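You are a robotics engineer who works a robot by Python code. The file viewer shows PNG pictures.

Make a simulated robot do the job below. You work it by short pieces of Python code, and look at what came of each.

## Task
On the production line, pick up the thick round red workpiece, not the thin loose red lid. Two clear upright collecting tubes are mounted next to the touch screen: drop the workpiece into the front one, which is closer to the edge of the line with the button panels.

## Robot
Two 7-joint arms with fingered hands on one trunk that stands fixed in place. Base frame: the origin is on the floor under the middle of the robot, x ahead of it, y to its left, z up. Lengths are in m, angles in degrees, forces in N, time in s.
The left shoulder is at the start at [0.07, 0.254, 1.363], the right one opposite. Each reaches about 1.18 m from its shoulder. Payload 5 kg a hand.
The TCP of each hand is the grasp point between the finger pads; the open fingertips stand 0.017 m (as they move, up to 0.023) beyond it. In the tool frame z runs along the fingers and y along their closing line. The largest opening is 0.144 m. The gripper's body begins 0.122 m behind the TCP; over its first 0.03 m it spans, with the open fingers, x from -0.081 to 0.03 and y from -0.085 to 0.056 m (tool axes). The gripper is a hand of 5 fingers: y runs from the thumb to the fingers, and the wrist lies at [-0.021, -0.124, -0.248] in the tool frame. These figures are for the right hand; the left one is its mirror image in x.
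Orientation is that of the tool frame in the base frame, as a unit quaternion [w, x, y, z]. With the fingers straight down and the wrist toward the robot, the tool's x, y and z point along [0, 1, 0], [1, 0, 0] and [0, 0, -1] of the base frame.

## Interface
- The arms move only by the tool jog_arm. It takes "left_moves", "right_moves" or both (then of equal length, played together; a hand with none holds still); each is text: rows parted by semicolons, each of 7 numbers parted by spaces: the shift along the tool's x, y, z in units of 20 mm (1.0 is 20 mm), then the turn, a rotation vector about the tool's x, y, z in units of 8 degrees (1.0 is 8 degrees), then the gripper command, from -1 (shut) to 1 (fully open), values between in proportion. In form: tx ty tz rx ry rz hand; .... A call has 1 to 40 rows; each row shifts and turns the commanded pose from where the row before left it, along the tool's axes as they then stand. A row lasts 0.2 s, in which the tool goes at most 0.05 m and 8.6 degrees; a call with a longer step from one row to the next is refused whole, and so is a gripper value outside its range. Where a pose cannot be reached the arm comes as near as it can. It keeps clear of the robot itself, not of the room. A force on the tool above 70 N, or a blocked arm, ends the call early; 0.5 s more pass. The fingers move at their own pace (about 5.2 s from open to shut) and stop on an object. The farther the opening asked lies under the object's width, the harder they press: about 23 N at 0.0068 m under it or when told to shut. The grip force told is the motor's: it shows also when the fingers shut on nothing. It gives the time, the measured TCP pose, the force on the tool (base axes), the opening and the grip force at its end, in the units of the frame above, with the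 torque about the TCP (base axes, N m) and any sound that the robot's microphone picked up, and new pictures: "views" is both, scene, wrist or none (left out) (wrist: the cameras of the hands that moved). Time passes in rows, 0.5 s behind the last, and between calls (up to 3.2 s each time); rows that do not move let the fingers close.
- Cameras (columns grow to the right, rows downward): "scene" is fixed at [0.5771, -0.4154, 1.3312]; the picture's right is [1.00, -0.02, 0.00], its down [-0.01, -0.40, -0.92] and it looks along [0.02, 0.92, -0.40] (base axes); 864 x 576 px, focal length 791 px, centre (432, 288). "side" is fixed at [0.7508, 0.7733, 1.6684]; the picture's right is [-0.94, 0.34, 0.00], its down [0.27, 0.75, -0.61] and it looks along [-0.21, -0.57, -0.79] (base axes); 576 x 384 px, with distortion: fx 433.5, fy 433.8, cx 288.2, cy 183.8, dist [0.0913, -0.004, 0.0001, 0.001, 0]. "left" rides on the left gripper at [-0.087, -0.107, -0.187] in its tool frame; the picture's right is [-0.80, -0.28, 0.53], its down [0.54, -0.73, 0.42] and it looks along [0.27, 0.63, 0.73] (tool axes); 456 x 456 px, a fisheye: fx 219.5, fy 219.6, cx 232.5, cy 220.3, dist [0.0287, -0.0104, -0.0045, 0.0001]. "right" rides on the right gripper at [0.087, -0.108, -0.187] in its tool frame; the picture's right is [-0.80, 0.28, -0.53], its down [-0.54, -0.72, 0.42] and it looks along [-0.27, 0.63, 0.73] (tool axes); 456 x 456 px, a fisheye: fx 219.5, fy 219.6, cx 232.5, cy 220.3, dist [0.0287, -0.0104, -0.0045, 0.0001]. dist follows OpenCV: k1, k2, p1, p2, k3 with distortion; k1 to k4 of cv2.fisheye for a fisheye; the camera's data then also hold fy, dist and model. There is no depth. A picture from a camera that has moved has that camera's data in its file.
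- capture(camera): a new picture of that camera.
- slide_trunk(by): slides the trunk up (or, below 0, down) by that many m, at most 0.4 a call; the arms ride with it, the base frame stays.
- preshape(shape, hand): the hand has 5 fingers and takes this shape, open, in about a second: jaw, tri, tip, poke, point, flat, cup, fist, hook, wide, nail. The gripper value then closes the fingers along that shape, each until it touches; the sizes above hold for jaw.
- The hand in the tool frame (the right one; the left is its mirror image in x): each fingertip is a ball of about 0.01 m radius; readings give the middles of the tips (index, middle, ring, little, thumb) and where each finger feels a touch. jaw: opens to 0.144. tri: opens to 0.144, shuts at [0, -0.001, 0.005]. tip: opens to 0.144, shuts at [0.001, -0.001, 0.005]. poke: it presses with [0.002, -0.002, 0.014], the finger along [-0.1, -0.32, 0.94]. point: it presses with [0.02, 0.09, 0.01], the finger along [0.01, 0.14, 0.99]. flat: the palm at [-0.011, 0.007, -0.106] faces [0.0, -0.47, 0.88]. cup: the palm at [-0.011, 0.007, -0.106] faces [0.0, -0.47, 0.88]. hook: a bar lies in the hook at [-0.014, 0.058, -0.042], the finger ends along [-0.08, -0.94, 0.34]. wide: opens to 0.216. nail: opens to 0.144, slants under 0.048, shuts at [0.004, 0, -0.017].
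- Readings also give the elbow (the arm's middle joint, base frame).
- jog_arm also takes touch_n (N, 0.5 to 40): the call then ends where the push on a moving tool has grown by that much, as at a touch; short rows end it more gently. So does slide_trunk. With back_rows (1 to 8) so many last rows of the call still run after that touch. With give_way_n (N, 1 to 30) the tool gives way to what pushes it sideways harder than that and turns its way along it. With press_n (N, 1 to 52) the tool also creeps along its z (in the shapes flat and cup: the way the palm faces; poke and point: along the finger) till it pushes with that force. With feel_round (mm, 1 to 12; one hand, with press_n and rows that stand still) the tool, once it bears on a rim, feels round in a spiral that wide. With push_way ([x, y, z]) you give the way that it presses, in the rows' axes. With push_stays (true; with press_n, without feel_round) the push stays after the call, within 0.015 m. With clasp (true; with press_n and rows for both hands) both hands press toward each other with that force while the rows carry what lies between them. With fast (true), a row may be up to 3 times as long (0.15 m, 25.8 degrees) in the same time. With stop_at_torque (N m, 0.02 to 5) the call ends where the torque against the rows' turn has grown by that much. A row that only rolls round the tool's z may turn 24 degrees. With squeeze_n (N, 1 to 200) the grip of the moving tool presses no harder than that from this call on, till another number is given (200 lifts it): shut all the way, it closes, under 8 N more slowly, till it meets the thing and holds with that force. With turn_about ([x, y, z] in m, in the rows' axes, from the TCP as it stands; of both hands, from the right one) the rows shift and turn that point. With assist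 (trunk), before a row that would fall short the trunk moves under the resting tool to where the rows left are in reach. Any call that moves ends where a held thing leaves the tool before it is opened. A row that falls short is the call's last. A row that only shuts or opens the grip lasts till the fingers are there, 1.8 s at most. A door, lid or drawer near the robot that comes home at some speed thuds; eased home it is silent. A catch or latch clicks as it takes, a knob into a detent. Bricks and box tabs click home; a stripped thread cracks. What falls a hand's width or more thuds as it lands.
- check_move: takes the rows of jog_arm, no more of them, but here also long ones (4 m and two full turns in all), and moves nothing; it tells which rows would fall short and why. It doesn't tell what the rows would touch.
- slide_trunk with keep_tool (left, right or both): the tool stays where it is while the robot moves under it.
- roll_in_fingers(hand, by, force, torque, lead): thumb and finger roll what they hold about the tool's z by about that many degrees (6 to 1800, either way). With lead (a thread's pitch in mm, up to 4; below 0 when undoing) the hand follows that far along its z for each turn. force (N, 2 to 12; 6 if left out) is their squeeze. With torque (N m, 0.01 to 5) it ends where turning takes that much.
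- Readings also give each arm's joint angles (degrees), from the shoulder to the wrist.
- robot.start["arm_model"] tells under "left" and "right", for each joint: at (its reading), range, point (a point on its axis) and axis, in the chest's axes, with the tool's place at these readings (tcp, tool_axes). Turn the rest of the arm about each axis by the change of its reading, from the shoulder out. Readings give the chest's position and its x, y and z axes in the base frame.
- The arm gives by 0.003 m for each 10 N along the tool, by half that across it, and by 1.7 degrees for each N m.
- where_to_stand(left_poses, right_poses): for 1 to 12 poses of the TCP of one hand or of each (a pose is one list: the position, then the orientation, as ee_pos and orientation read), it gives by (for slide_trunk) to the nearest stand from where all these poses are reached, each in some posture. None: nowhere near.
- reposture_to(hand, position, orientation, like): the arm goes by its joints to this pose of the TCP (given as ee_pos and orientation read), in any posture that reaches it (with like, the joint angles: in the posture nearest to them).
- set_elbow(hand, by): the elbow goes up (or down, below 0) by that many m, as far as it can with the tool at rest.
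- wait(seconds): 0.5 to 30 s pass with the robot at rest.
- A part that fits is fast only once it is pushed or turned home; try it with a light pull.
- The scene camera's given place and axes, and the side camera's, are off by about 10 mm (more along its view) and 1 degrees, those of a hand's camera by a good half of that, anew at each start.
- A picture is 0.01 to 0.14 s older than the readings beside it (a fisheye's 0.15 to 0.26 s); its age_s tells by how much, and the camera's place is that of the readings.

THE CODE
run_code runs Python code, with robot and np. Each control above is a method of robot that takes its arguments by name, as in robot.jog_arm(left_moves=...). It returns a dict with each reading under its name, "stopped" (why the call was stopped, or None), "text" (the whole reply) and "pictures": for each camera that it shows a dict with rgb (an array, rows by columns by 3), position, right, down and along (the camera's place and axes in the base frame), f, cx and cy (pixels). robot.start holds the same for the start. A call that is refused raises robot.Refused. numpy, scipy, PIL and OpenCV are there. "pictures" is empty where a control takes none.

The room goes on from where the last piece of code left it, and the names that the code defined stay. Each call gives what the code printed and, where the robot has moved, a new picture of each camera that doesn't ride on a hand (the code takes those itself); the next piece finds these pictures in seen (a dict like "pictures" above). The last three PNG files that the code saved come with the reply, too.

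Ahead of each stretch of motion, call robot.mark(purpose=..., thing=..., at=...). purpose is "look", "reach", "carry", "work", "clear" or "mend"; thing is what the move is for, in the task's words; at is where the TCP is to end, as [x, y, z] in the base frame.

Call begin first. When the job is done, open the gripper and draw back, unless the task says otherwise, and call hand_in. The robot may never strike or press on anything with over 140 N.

Request:
begin()

```text
The code runs in /workdir/runs/start0.
clock: 0.0
left_ee_pos: [0.5034, 0.6674, 1.1233]
left_orientation: [-0.001, 0.707, 0.707, 0.0]
left_force: [-0.4, 0.3, -0.1]
left_moment: [0.0, 0.01, 0.02]
left_opening: 0.1435
left_grip_force: 0.1
left_shape: jaw
left_fingertips: [[-0.0088, 0.0812, 0.0051], [0.0155, 0.0814, 0.0061], [0.038, 0.0832, 0.0001], [0.0611, 0.08, -0.0258], [0.0, -0.0828, 0.0033]]
left_joint angles: [-11.6, 52.7, 47.2, 117.5, 65.5, -94.2, -1.7]
left_elbow: [0.0384, 0.6408, 1.0985]
right_ee_pos: [0.6858, 0.0439, 1.1842]
right_orientation: [-0.001, 0.707, 0.707, -0.001]
right_force: [-1.0, 0.5, -0.2]
right_moment: [-0.02, 0.01, 0.02]
right_opening: 0.1439
right_grip_force: 0.2
right_shape: jaw
right_fingertips: [[0.0085, 0.0817, 0.0048], [-0.0158, 0.0817, 0.0063], [-0.0388, 0.083, -0.0002], [-0.0612, 0.0799, -0.0258], [-0.0007, -0.0825, 0.0029]]
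right_joint angles: [99.4, 24.0, -91.2, 112.2, -118.2, 88.1, -91.1]
right_elbow: [0.505, -0.4116, 1.4327]
trunk travel left (down, up): [-0.461, 0.479]
chest position: [0.0054, 0.0026, 1.3629]
chest axes: [[1.0, 0.0004, -0.0044], [-0.0004, 1.0, -0.0025], [0.0044, 0.0025, 1.0]]
at 0 s; pictures: scene, side
```

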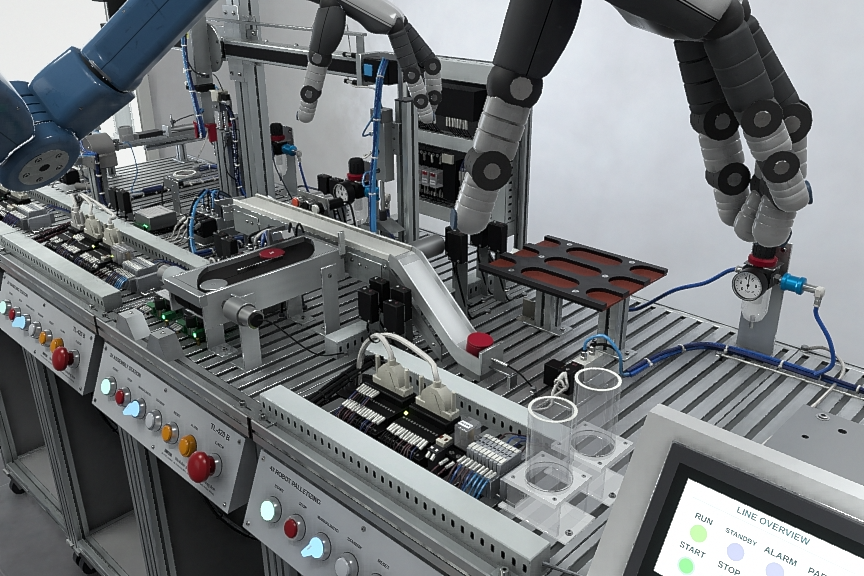

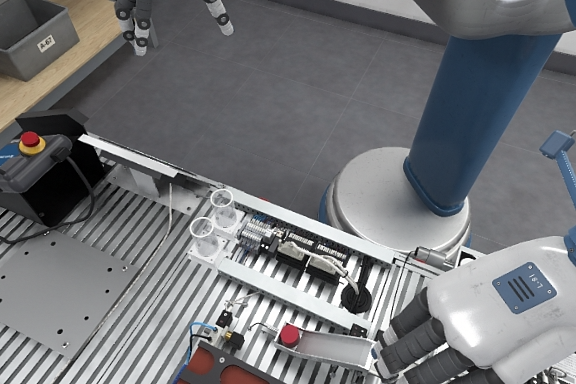

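```python
from PIL import Image
import cv2
print(robot.start.keys())
pics={}
for c in ['scene','side','left','right']:
    r=robot.capture(camera=c)
    p=r['pictures'][c]; pics[c]=p
    print(c,{k:v for k,v in p.items() if k!='rgb'})
    Image.fromarray(p['rgb']).save(f'{c}0.png')
def crop(p,box,s,name):
    im=Image.fromarray(p['rgb'] if isinstance(p,dict) else p).crop(box)
    im=im.resize((im.width*s,im.height*s),Image.BICUBIC); im.save(name)
crop(pics['scene'],(420,290,680,550),4,'a.png')
crop(pics['left'],(0,0,456,456),2,'b.png')
crop(pics['right'],(0,0,456,456),2,'c.png')
print(robot.start['arm_model'])
```

```text
dict_keys(['stopped', 'text', 'clock', 'left_ee_pos', 'left_orientation', 'left_force', 'left_moment', 'left_opening', 'left_grip_force', 'left_shape', 'left_fingertips', 'left_joint angles', 'left_elbow', 'right_ee_pos', 'right_orientation', 'right_force', 'right_moment', 'right_opening', 'right_grip_force', 'right_shape', 'right_fingertips', 'right_joint angles', 'right_elbow', 'trunk travel left (down, up)', 'chest position', 'chest axes', 'pictures', 'arm_model'])
scene {'position': array([ 0.5771, -0.4154,  1.3312]), 'right': array([ 0.9997, -0.0231,  0.    ]), 'down': array([-0.0092, -0.3961, -0.9182]), 'along': array([ 0.0212,  0.9179, -0.3962]), 'f': 791.3, 'cx': 432.0, 'cy': 288.0, 'age_s': 0.094}
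side {'position': array([0.7508, 0.7733, 1.6684]), 'right': array([-0.9407,  0.3392,  0.    ]), 'down': array([ 0.2695,  0.7473, -0.6074]), 'along': array([-0.206 , -0.5713, -0.7944]), 'f': 433.5, 'cx': 288.2, 'cy': 183.8, 'fy': 433.8, 'dist': array([ 0.0913, -0.004 ,  0.0001,  0.001 ,  0.    ]), 'model': 'radial', 'age_s': 0.107}
left {'position': array([0.396 , 0.5796, 1.3088]), 'right': array([-0.2847, -0.7968, -0.533 ]), 'down': array([-0.727 ,  0.5419, -0.4217]), 'along': array([ 0.6249,  0.2674, -0.7335]), 'f': 219.5, 'cx': 232.5, 'cy': 220.3, 'fy': 219.6, 'dist': array([ 0.0287, -0.0104, -0.0045,  0.0001]), 'model': 'fisheye', 'age_s': 0.23}
right {'position': array([0.58  , 0.131 , 1.3704]), 'right': array([ 0.285 , -0.7946,  0.536 ]), 'down': array([-0.7246, -0.5447, -0.4223]), 'along': array([ 0.6275, -0.2681, -0.731 ]), 'f': 219.5, 'cx': 232.5, 'cy': 220.3, 'fy': 219.6, 'dist': array([ 0.0287, -0.0104, -0.0045,  0.0001]), 'model': 'fisheye', 'age_s': 0.187}
{'left': {'at': [-11.58, 52.68, 47.22, 117.47, 65.45, -94.16, -1.67], 'range': [[-66.0, 170.0], [-23.0, 147.0], [-147.0, 147.0], [2.0, 144.0], [-164.0, 164.0], [-115.0, 115.0], [-172.0, 172.0]], 'point': [[0.064, 0.1683, 0.0011], [0.064, 0.2503, 0.0014], [0.0473, 0.3622, -0.0818], [0.0357, 0.6388, -0.2604], [0.148, 0.6745, -0.18], [0.3676, 0.6822, 0.0149], [0.401, 0.6824, -0.0287]], 'axis': [[0.0, -1.0, -0.0025], [0.9805, 0.0005, -0.1964], [0.1191, -0.7968, 0.5924], [0.6135, -0.41, -0.6749], [-0.7476, -0.0263, -0.6637], [0.0235, -0.9996, 0.0132], [-0.6079, -0.0038, 0.794]], 'slides': [False, False, False, False, False, False, False], 'tcp': [0.4938, 0.6621, -0.2324], 'tool_axes': [[-0.0003, 1.0, 0.0046], [1.0, 0.0003, 0.0076], [0.0076, 0.0046, -1.0]]}, 'right': {'at': [99.42, 24.01, -91.17, 112.17, -118.21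, 88.11, -91.08], 'range': [[-66.0, 170.0], [-23.0, 147.0], [-147.0, 147.0], [2.0, 144.0], [-164.0, 164.0], [-115.0, 115.0], [-172.0, 172.0]], 'point': [[0.064, -0.1751, 0.0003], [0.064, -0.2571, 0.0001], [0.1904, -0.3143, 0.0215], [0.4996, -0.4156, 0.0732], [0.5391, -0.2786, 0.0774], [0.5493, 0.015, 0.0742], [0.5828, 0.0152, 0.0306]], 'axis': [[0.0, -1.0, -0.0025], [0.168, 0.0025, -0.9858], [0.9005, -0.4072, 0.1525], [-0.1598, 0.0161, 0.987], [0.0347, 0.9993, -0.0107], [-0.7938, 0.0211, -0.6079], [0.6081, 0.0035, -0.7939]], 'slides': [False, False, False, False, False, False, False], 'tcp': [0.6755, 0.0373, -0.1729], 'tool_axes': [[-0.0004, 1.0, 0.004], [1.0, 0.0004, 0.0079], [0.0079, 0.0041, -1.0]]}}
at 0 s; pictures: a.png, b.png, c.png
```

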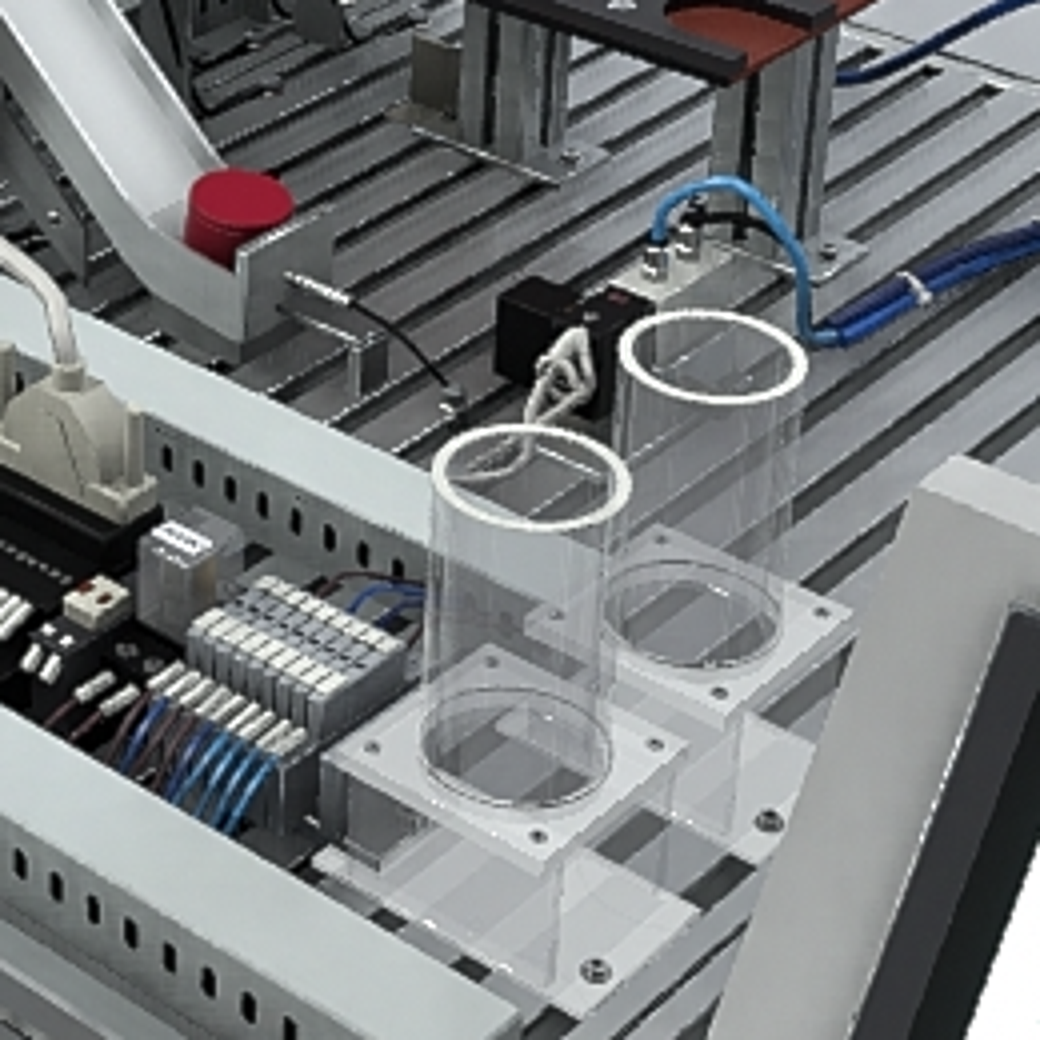

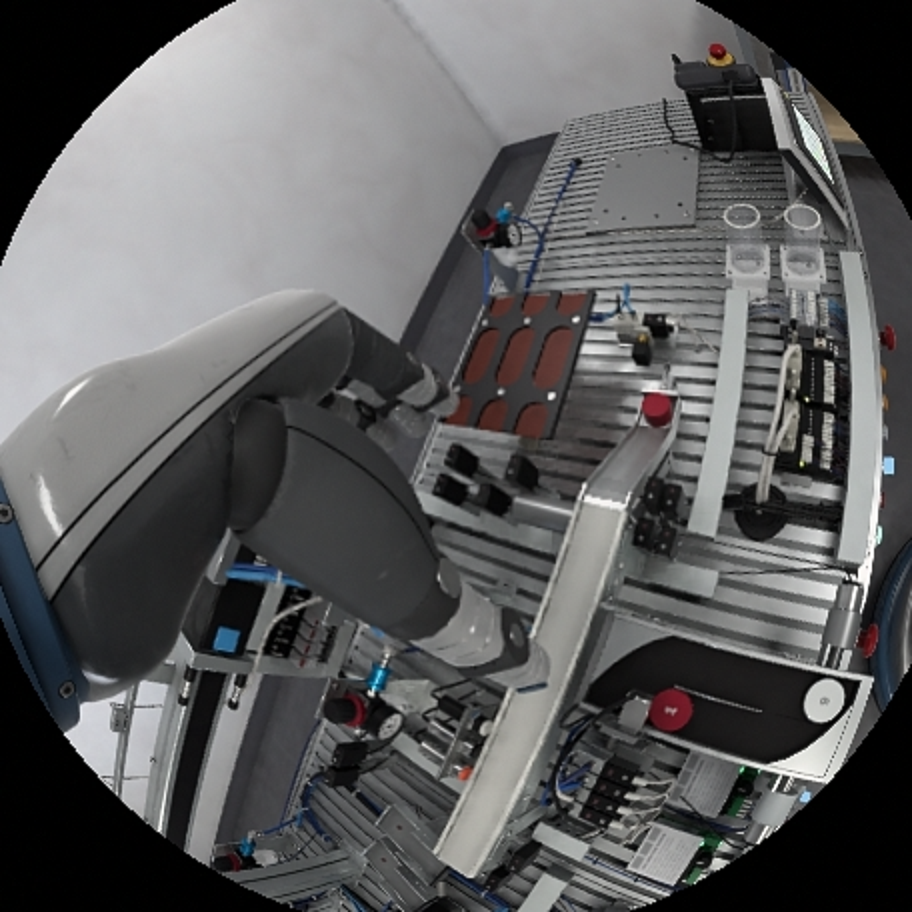

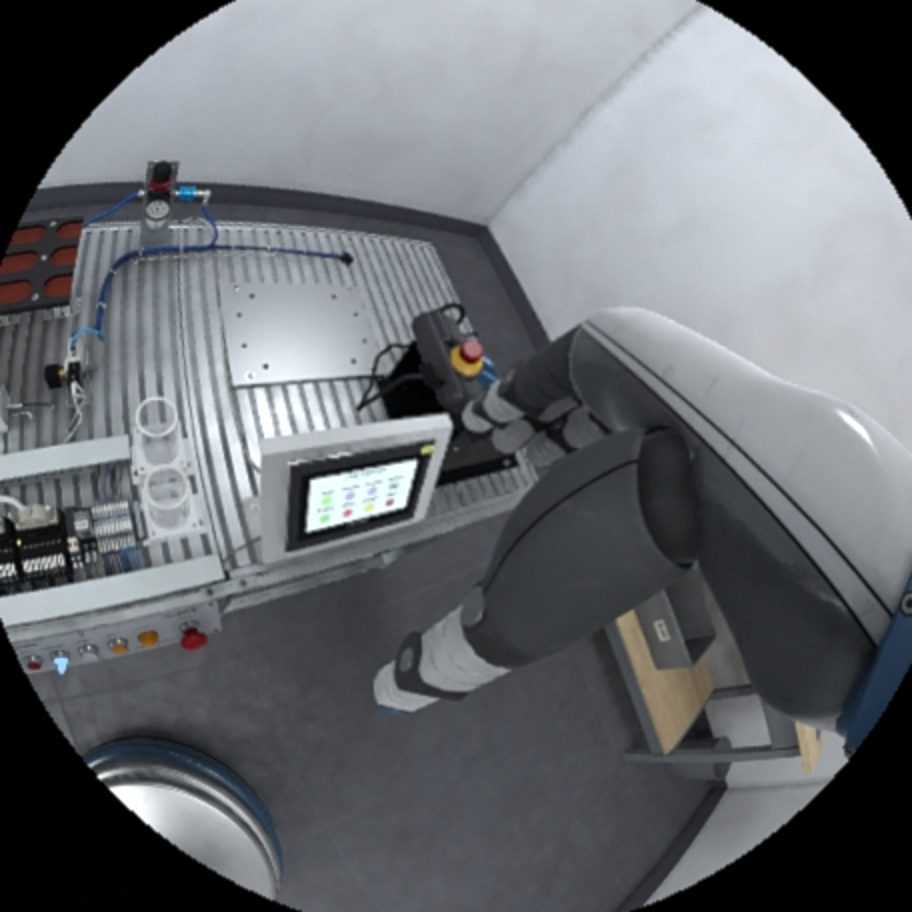

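```python
crop(pics['side'],(170,170,390,384),5,'a.png')
crop(pics['left'],(290,80,440,250),6,'b.png')
crop(pics['right'],(0,160,150,300),7,'c.png')
```

```text
at 0 s; pictures: a.png, b.png, c.png
```

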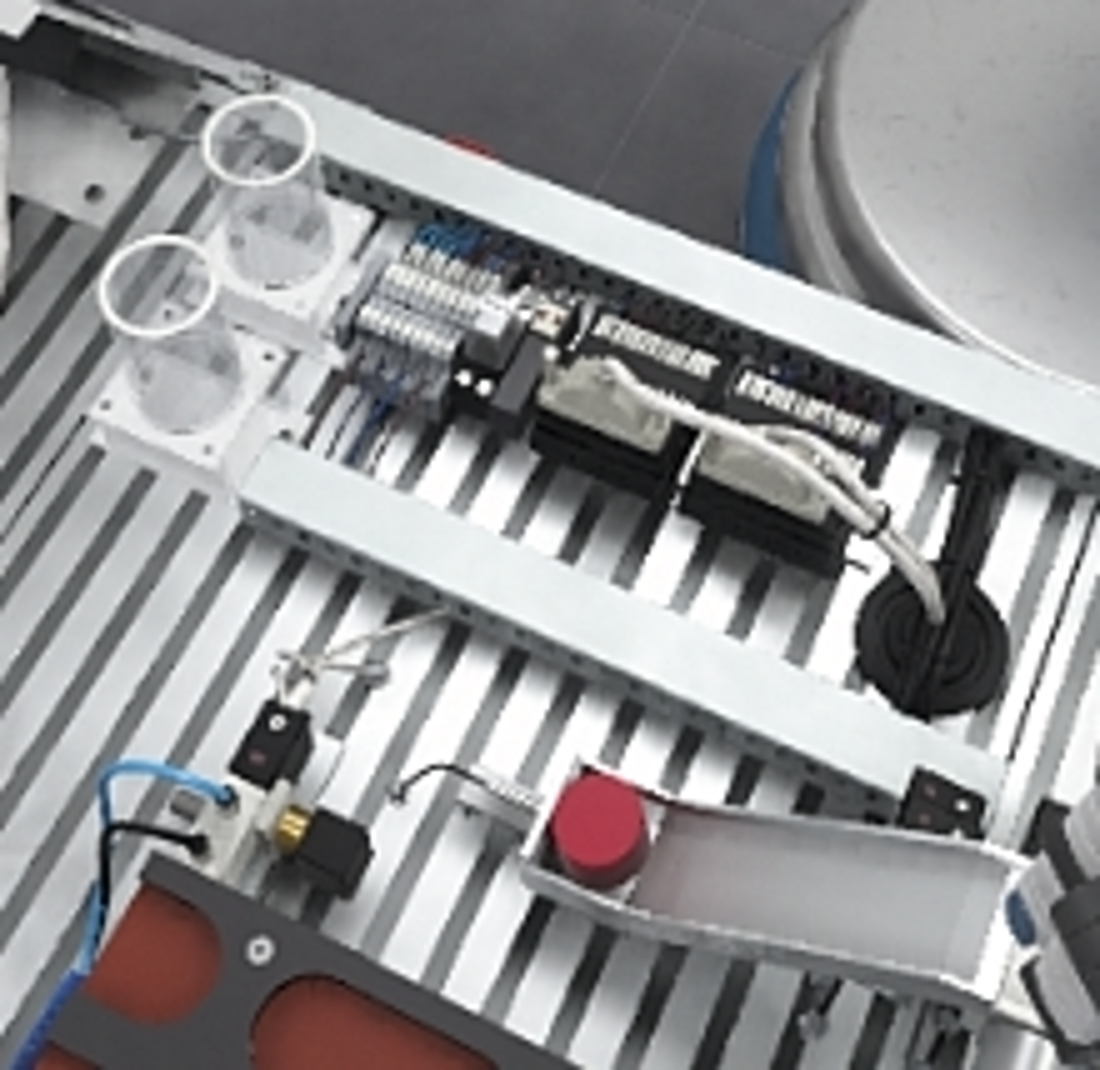

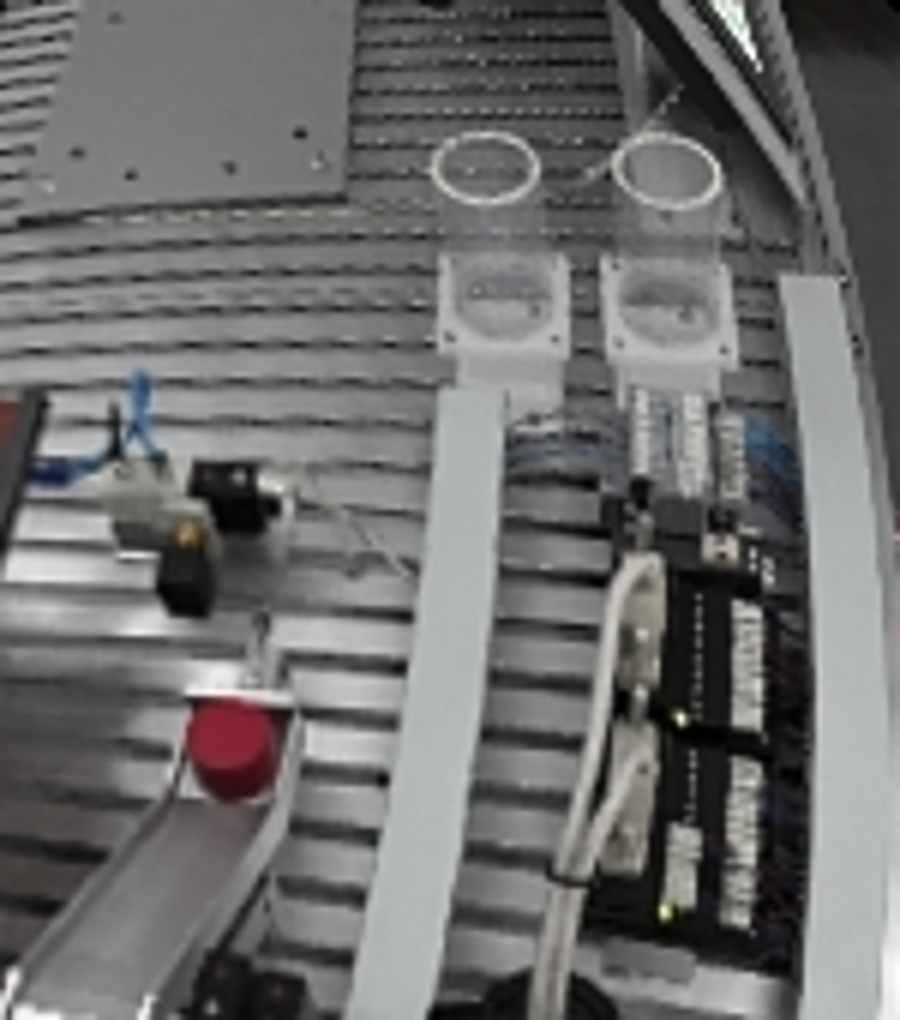

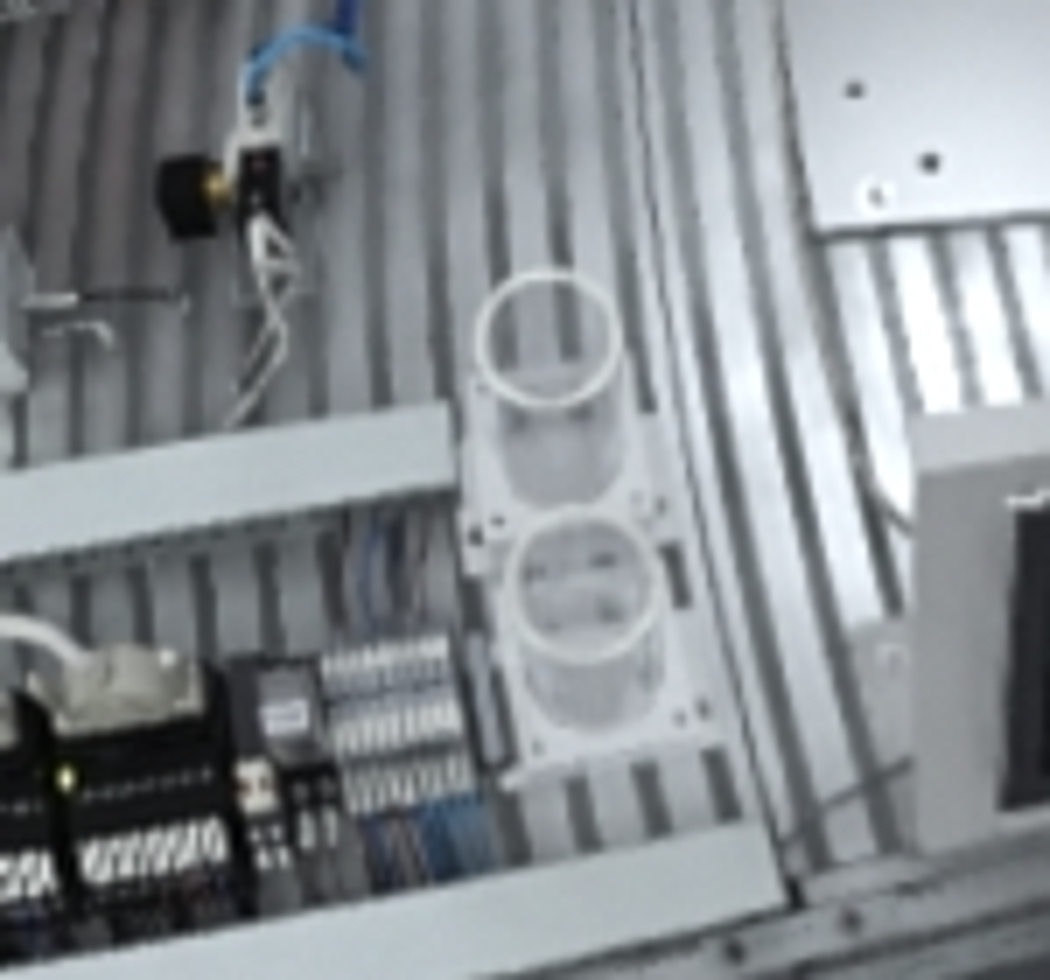

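```python
from scipy.spatial.transform import Rotation as Rot
from scipy.optimize import least_squares
def camR(p):
    M=np.array([p['right'],p['down'],p['along']]).T
    u,s,vt=np.linalg.svd(M); return u@vt
def K(p): return np.array([[p['f'],0,p['cx']],[0,p.get('fy',p['f']),p['cy']],[0,0,1.]])
def ray_c(p,uv):
    m=p.get('model')
    if m=='fisheye':
        x=(uv[0]-p['cx'])/p['f']; y=(uv[1]-p['cy'])/p['fy']; td=np.hypot(x,y); t=td; k=p['dist']
        for i in range(30): t=td/(1+k[0]*t**2+k[1]*t**4+k[2]*t**6+k[3]*t**8)
        return np.array([np.sin(t)*x/td,np.sin(t)*y/td,np.cos(t)])
    if m=='radial':
        q=cv2.undistortPoints(np.array([[uv]],float),K(p),np.array(p['dist']))[0,0]
    else: q=[(uv[0]-p['cx'])/p['f'],(uv[1]-p['cy'])/p['f']]
    d=np.array([q[0],q[1],1]); return d/np.linalg.norm(d)
def ray(p,uv): return np.array(p['position']),camR(p)@ray_c(p,uv)
def proj_c(p,c):
    c=np.atleast_2d(c); m=p.get('model')
    if m=='fisheye':
        r=np.hypot(c[:,0],c[:,1]); t=np.arctan2(r,c[:,2]); k=p['dist']
        td=t*(1+k[0]*t**2+k[1]*t**4+k[2]*t**6+k[3]*t**8)
        return np.c_[p['cx']+p['f']*td*c[:,0]/r,p['cy']+p['fy']*td*c[:,1]/r]
    d=np.array(p['dist']) if m=='radial' else np.zeros(5)
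    return cv2.projectPoints(c.astype(float),np.zeros(3),np.zeros(3),K(p),d)[0][:,0]
def proj(p,X): return proj_c(p,(np.atleast_2d(X)-p['position'])@camR(p))
def tri(obs,P=None):
    P=P or pics
    A=np.zeros((3,3));b=np.zeros(3);rs=[]
    for c,uv in obs.items():
        o,d=ray(P[c],uv); M=np.eye(3)-np.outer(d,d);A+=M;b+=M@o;rs.append((o,M))
    X=np.linalg.solve(A,b)
    return X,[round(float(np.linalg.norm(M@(X-o))),4) for o,M in rs]
def atz(p,uv,z):
    o,d=ray(p,uv); return o+d*(z-o[2])/d[2]
sc=lambda x,y:(420+x/4,290+y/4)
sd=lambda x,y:(170+x/5,170+y/5)
lf=lambda x,y:(290+x/6,80+y/6)
rt=lambda x,y:(x/7,160+y/7)
O={'wp':{'scene':sc(241,200),'side':sd(597,822),'left':lf(229,733)},
 'front':{'scene':sc(531,476),'side':sd(259,139),'left':lf(668,171),'right':rt(582,583)},
 'back':{'scene':sc(713,357),'side':sd(158,286),'left':lf(486,168),'right':rt(548,339)}}
np.set_printoptions(precision=4,suppress=True,linewidth=160)
for k,o in O.items(): print(k,*tri(o))
crop(pics['scene'],(440,310,540,400),10,'a.png')
crop(pics['side'],(265,310,325,365),16,'b.png')
crop(pics['scene'],(440,200,864,576),3,'c.png')
```

```text
wp [0.6603 0.5131 0.8559] [0.0019, 0.0068, 0.0058]
front [0.7006 0.2303 0.9339] [0.0094, 0.0027, 0.0092, 0.0129]
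back [0.7555 0.2852 0.9335] [0.0094, 0.0033, 0.0096, 0.0135]
at 0 s; pictures: a.png, b.png, c.png
```

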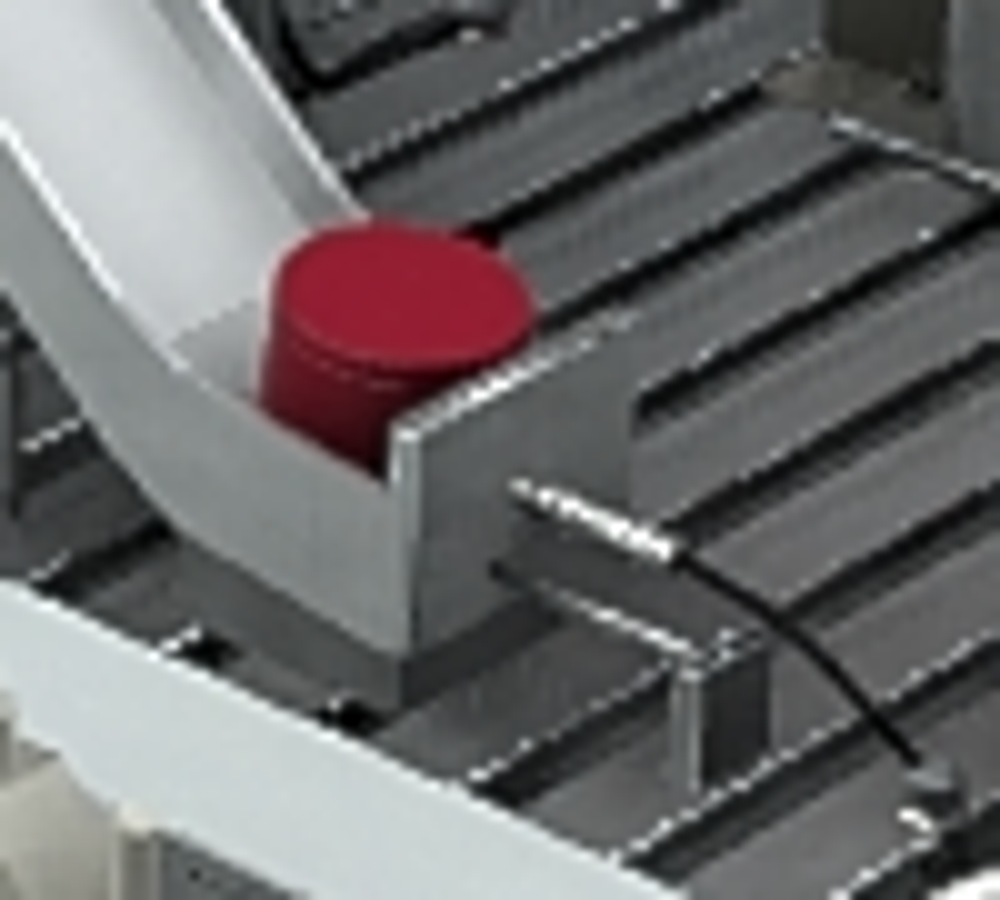

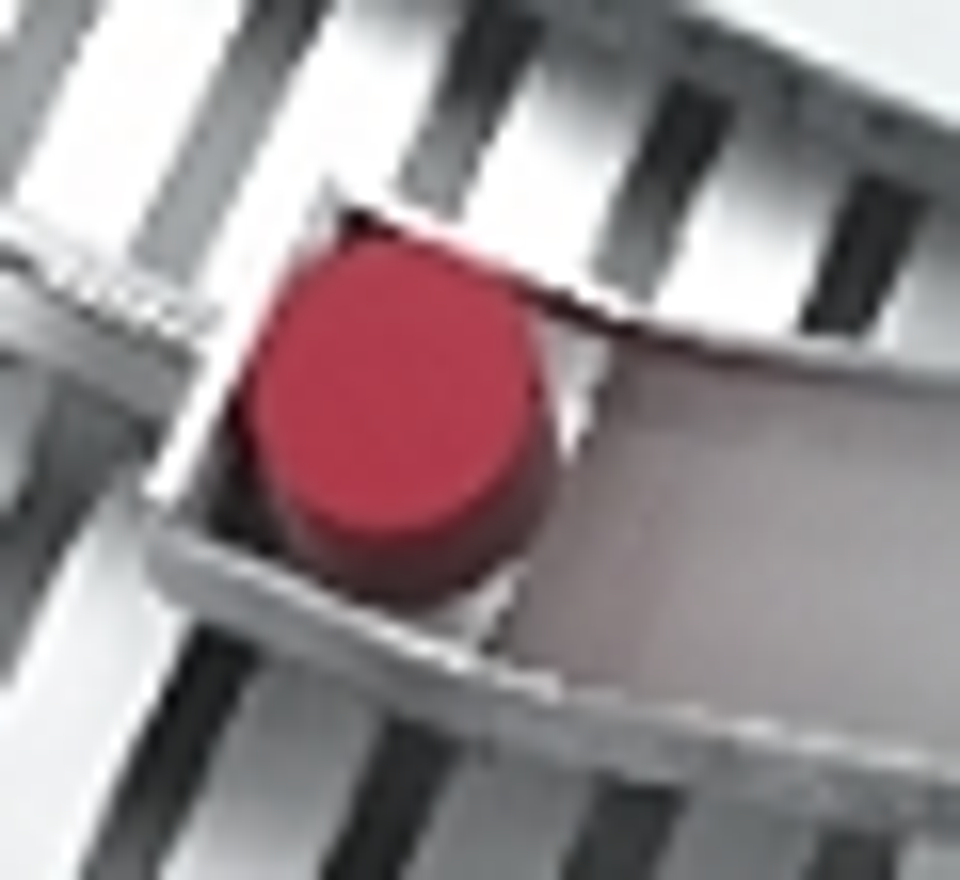

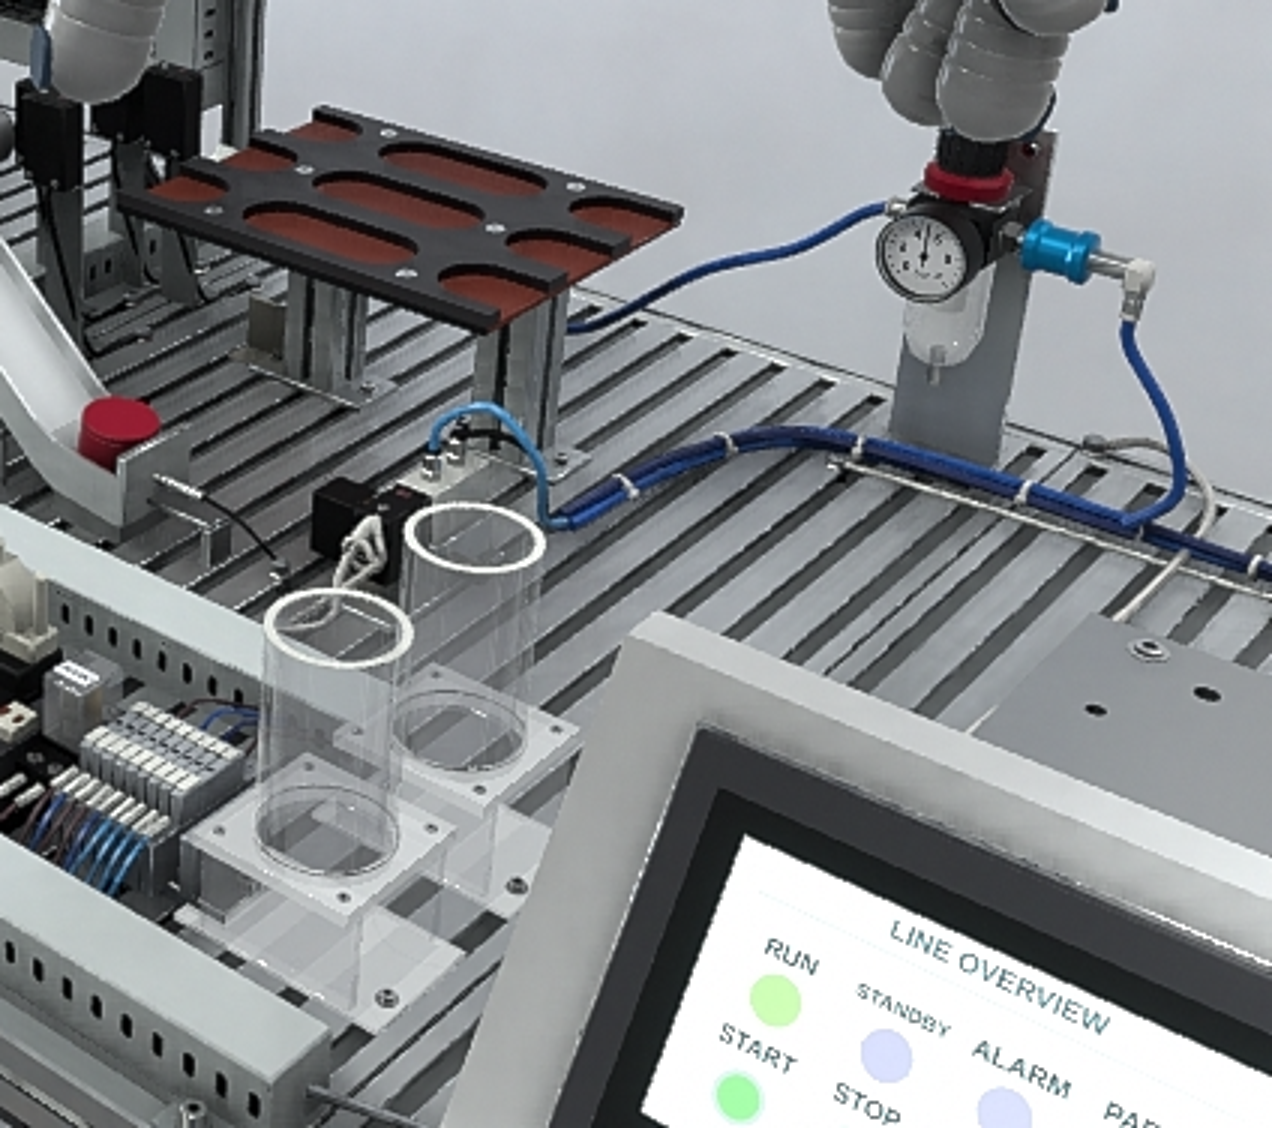

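```python
crop(pics['left'],(210,60,370,230),7,'a.png')
crop(pics['right'],(0,70,250,340),5,'b.png')
crop(pics['side'],(0,110,300,384),4,'c.png')
```

```text
at 0 s; pictures: a.png, b.png, c.png
```

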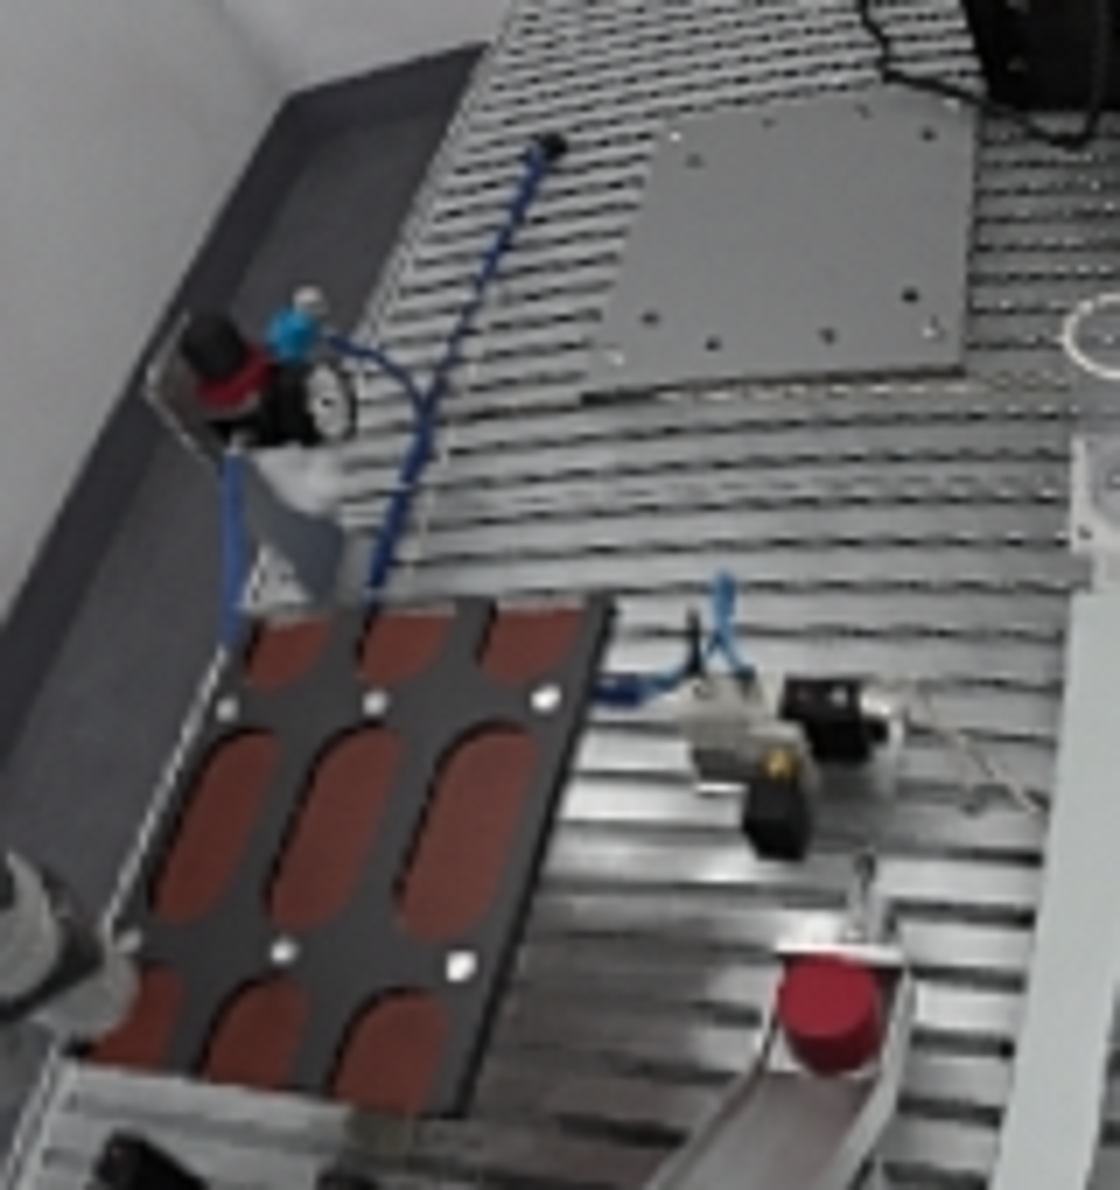

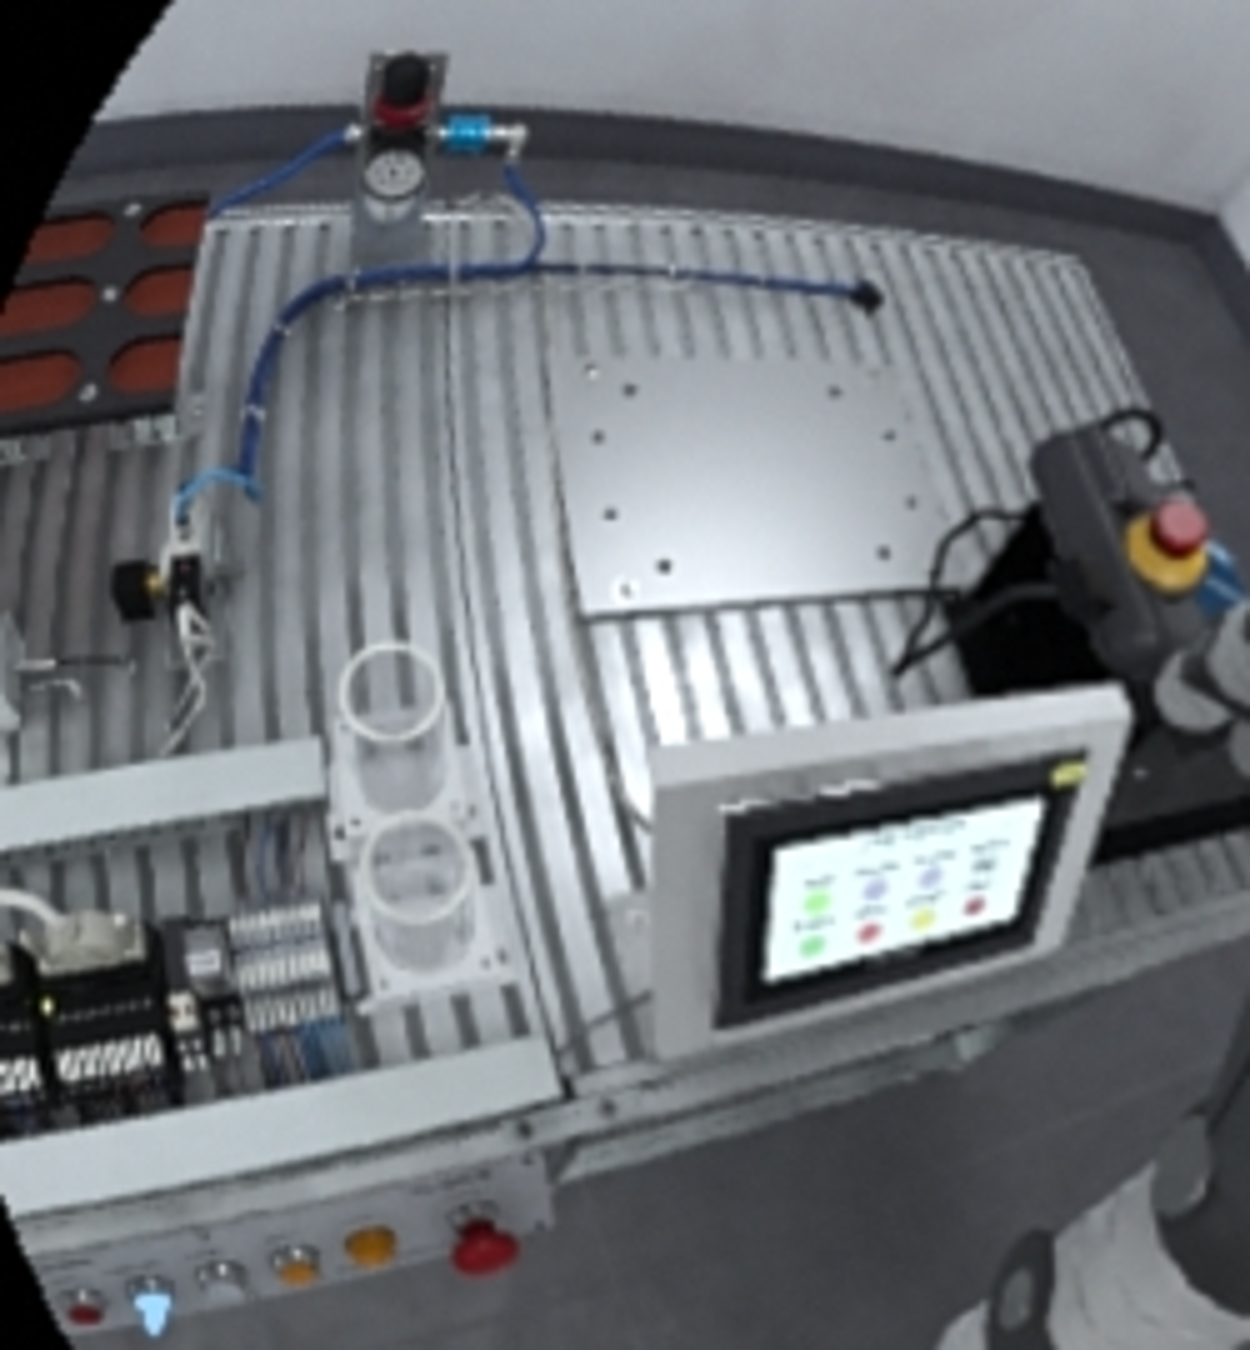

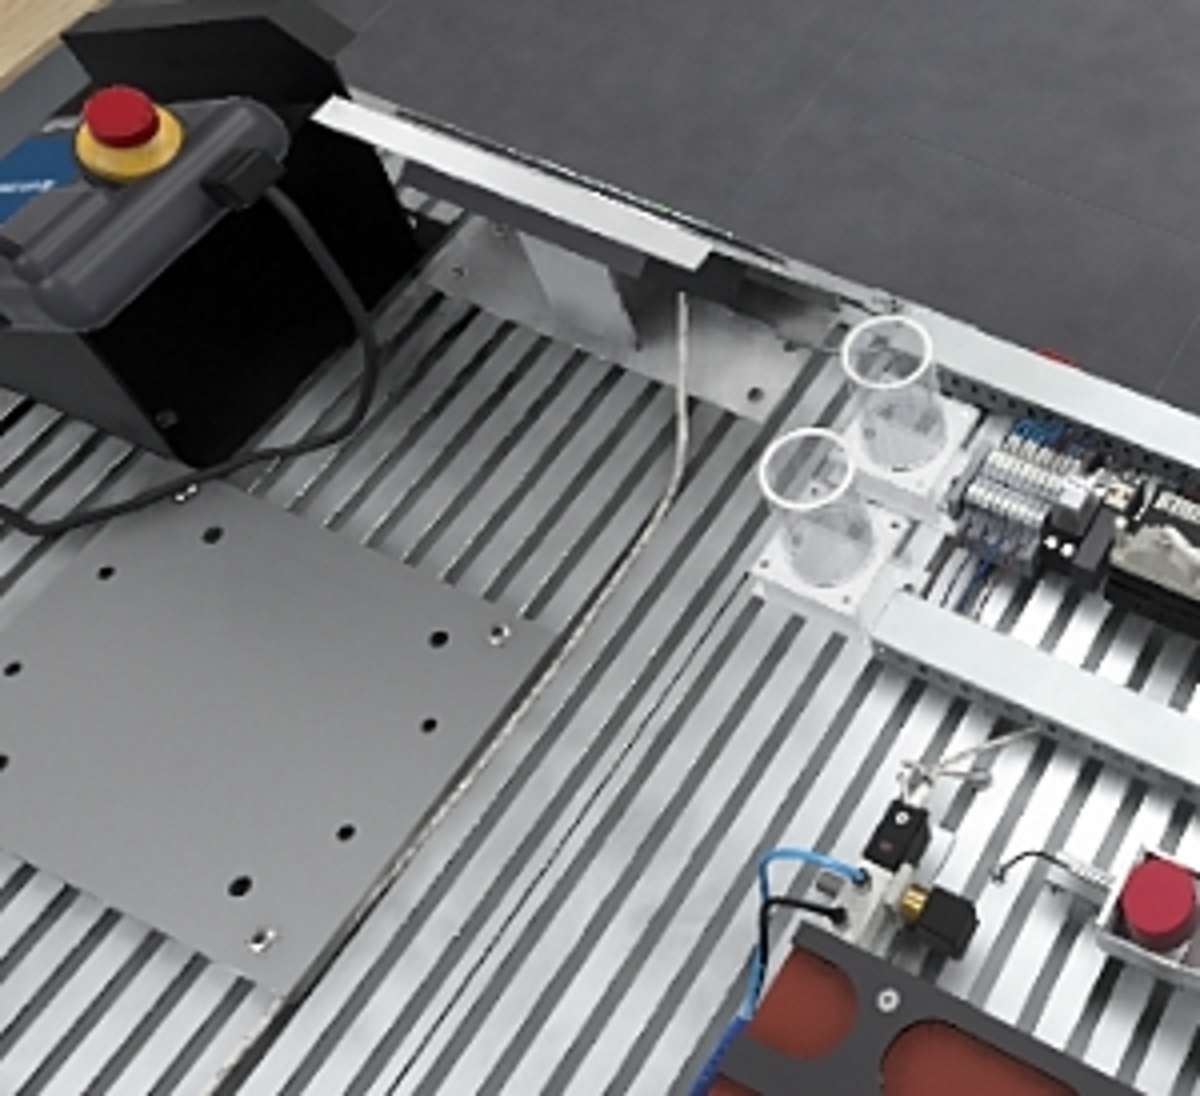

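```python
l7=lambda x,y:(210+x/7,60+y/7)
r5=lambda x,y:(x/5,70+y/5)
s4=lambda x,y:(x/4,110+y/4)
c3=lambda x,y:(440+x/3,200+y/3)
c10=lambda x,y:(440+x/10,310+y/10)
s16=lambda x,y:(265+x/16,310+y/16)
O['wp']={'scene':c10(405,295),'side':s16(392,388),'left':l7(827,997)}
O.update({
'ps_fr':{'scene':c3(405,273),'side':s4(889,999),'left':l7(545,698),'right':r5(88,392)},
'ps_mr':{'scene':c3(495,228),'left':l7(375,702),'right':r5(110,294)},
'ps_br':{'scene':c3(576,187),'left':l7(227,708),'right':r5(133,209)},
'ps_fl':{'scene':c3(213,210),'left':l7(460,966)},
'ps_ml':{'scene':c3(304,170),'left':l7(283,951)},
'h1':{'scene':c3(1207,694),'side':s4(240,886),'left':l7(652,318),'right':r5(629,390)},
'h2':{'scene':c3(1096,710),'side':s4(346,832),'left':l7(713,344),'right':r5(598,437)},
'h3':{'side':s4(429,725),'left':l7(828,336),'right':r5(611,514)},
'h4':{'side':s4(439,638),'left':l7(910,295),'right':r5(664,566)},
'h5':{'side':s4(212,535),'left':l7(928,134),'right':r5(884,553)},
'h6':{'side':s4(106,573),'left':l7(865,111),'right':r5(911,502)},
'h7':{'side':s4(13,668),'left':l7(769,123),'right':r5(889,436)},
'gauge':{'scene':c3(923,257),'left':l7(328,402),'right':r5(393,173)},
'led':{'scene':(406.5,412.5),'left':lf(680,718),'right':rt(67,777)},
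'run':{'scene':c3(776,1000),'right':r5(817,902)},
'start':{'scene':c3(738,1097),'right':r5(812,945)},
'scr_tl':{'scene':c3(655,611),'side':s4(696,269),'right':r5(650,748)},
'estop':{'side':s4(118,110),'right':r5(1183,521)},
'lid':{'scene':(271.5,253.5),'left':(671/2,710/2)},
})
# views: name -> (picture, mount id)
views={c:(pics[c],c) for c in pics}
mounts=['scene','side','left','right']
def corr(p,d):
    q=dict(p); R=camR(p); R2=R@Rot.from_rotvec(d[3:6]).as_matrix()
    q['position']=p['position']+R@d[:3]; q['right'],q['down'],q['along']=R2.T; return q
def BA(O,views,extra=None,sig=0.35,verbose=True):
    names=list(O); P0={v:views[v][0] for v in views}
    x0=np.r_[np.zeros(24),np.concatenate([tri(O[n],P0)[0] for n in names])]
    def cams(x): return {v:corr(p,x[6*mounts.index(m):6*mounts.index(m)+6]) for v,(p,m) in views.items()}
    def f(x):
        C=cams(x); X=dict(zip(names,x[24:].reshape(-1,3))); r=[]
        for v in C:
            ns=[n for n in names if v in O[n]]
            if ns: r.append(((proj(C[v],np.array([X[n] for n in ns]))-np.array([O[n][v] for n in ns]))/sig).ravel())
        for i,m in enumerate(mounts):
            k=1 if i<2 else .55
            r.append(x[6*i:6*i+3]/(k*np.array([.006,.006,.010]))); r.append(x[6*i+3:6*i+6]/(k*np.radians(.6)))
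        if extra: r.append(np.array(extra(C,X)))
        return np.concatenate(r)
    s=least_squares(f,x0,loss='soft_l1',f_scale=2,x_scale=0.01)
    C=cams(s.x); X=dict(zip(names,s.x[24:].reshape(-1,3)))
    cov=np.linalg.inv(s.jac.T@s.jac); sd_=np.sqrt(np.diag(cov))[24:].reshape(-1,3)
    if verbose:
        for i,m in enumerate(mounts): print(m,s.x[6*i:6*i+3]*1000,np.degrees(s.x[6*i+3:6*i+6]))
        for n,e in zip(names,sd_): print(n,X[n],(e*1000).round(1),{v:(proj(C[v],X[n])[0]-O[n][v]).round(1).tolist() for v in O[n]})
    return C,X,s.x[:24].reshape(4,6)
def level(C,X):
    r=[]
    for g in (['h1','h2','h3','h4','h5','h6','h7'],['ps_fr','ps_mr','ps_br','ps_fl','ps_ml'],['front','back']):
        z=np.array([X[n][2] for n in g]); r+=list((z-z.mean())/0.0003)
    return r
C,X,D=BA(O,views,level)
```

```text
scene [-0.8188 -2.9163  7.6098] [-0.045  -0.3779 -0.0533]
side [ 3.1168 -4.4327  3.5786] [-0.3862 -0.0896 -0.098 ]
left [-0.6571  2.4862  3.4642] [-0.9619 -0.2536  0.3489]
right [ 3.0657 -0.6238  4.9445] [-0.1628  0.6414  0.167 ]
wp [0.6546 0.5196 0.8555] [3.6 3.2 5. ] {'scene': [-0.2, 0.1], 'side': [-0.1, -0.2], 'left': [-0.5, -0.1]}
front [0.7005 0.2323 0.9285] [3.4 3.  4.4] {'scene': [-0.1, -0.0], 'side': [0.1, 0.3], 'left': [0.1, -0.0], 'right': [0.4, -0.1]}
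back [0.7554 0.2874 0.9285] [3.7 3.  4.4] {'scene': [-0.0, -0.0], 'side': [0.2, -0.0], 'left': [0.1, -0.0], 'right': [0.3, -0.3]}
ps_fr [0.7791 0.5391 0.9157] [4.  3.2 4.7] {'scene': [0.2, -0.1], 'side': [0.0, -0.0], 'left': [0.1, 0.2], 'right': [-0.1, 0.0]}
ps_mr [0.8291 0.5888 0.9157] [4.4 3.5 4.7] {'scene': [0.0, 0.1], 'left': [0.0, -0.0], 'right': [-0.2, -0.1]}
ps_br [0.8787 0.6386 0.9157] [4.8 3.8 4.8] {'scene': [0.0, 0.1], 'left': [-0.1, -0.2], 'right': [-0.3, 0.1]}
ps_fl [0.7031 0.6142 0.9156] [3.8 3.5 4.7] {'scene': [0.0, -0.1], 'left': [0.1, 0.0]}
ps_ml [0.7526 0.6641 0.9157] [4.1 3.8 4.8] {'scene': [-0.0, 0.0], 'left': [-0.0, -0.0]}
h1 [1.058  0.3512 0.8199] [5.8 3.5 5.4] {'scene': [-0.1, -0.0], 'side': [-0.1, -0.0], 'left': [-0.0, 0.2], 'right': [0.2, -0.0]}
h2 [1.0111 0.3418 0.8198] [5.4 3.4 5.4] {'scene': [-0.1, -0.2], 'side': [-0.2, -0.0], 'left': [0.3, 0.1], 'right': [0.0, 0.1]}
h3 [0.9689 0.2999 0.8198] [5.1 3.4 5.4] {'side': [-0.0, -0.0], 'left': [0.0, -0.1], 'right': [-0.1, -0.0]}
h4 [0.9598 0.2527 0.8199] [5.1 3.5 5.4] {'side': [-0.1, 0.1], 'left': [0.2, 0.1], 'right': [0.1, -0.0]}
h5 [1.0659 0.148  0.8199] [5.9 4.1 5.4] {'side': [0.1, 0.1], 'left': [0.0, 0.1], 'right': [0.1, -0.0]}
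h6 [1.1171 0.1532 0.8199] [6.3 4.2 5.4] {'side': [0.0, 0.1], 'left': [-0.2, 0.0], 'right': [0.1, 0.2]}
h7 [1.1588 0.1947 0.8199] [6.6 4.2 5.4] {'side': [0.1, 0.0], 'left': [-0.2, -0.0], 'right': [0.1, 0.1]}
gauge [0.9997 0.5264 0.9267] [5.4 3.6 4.8] {'scene': [0.0, -0.0], 'left': [-0.0, -0.0], 'right': [-0.0, 0.1]}
led [0.5592 0.3699 0.8393] [3.2 2.9 5. ] {'scene': [-0.1, 0.1], 'left': [-0.1, -0.2], 'right': [-0.1, -0.1]}
run [0.7926 0.0815 0.9084] [3.9 3.7 4.6] {'scene': [-0.0, 0.0], 'right': [0.1, -0.1]}
start [0.7825 0.0716 0.8852] [3.9 3.8 4.8] {'scene': [-0.0, 0.0], 'right': [0.0, -0.0]}
scr_tl [0.7813 0.177  0.9676] [3.7 3.2 4.2] {'scene': [0.2, -0.0], 'side': [-0.0, -0.2], 'right': [-0.8, 0.3]}
estop [1.0238 0.0283 1.0196] [5.2 4.2 4.3] {'side': [-0.0, -0.0], 'right': [-0.1, 0.0]}
lid [0.3657 0.6462 0.9306] [3.5 3.5 4.8] {'scene': [0.1, -0.0], 'left': [0.1, 0.1]}
at 0 s; pictures: none, as the robot has not moved
```

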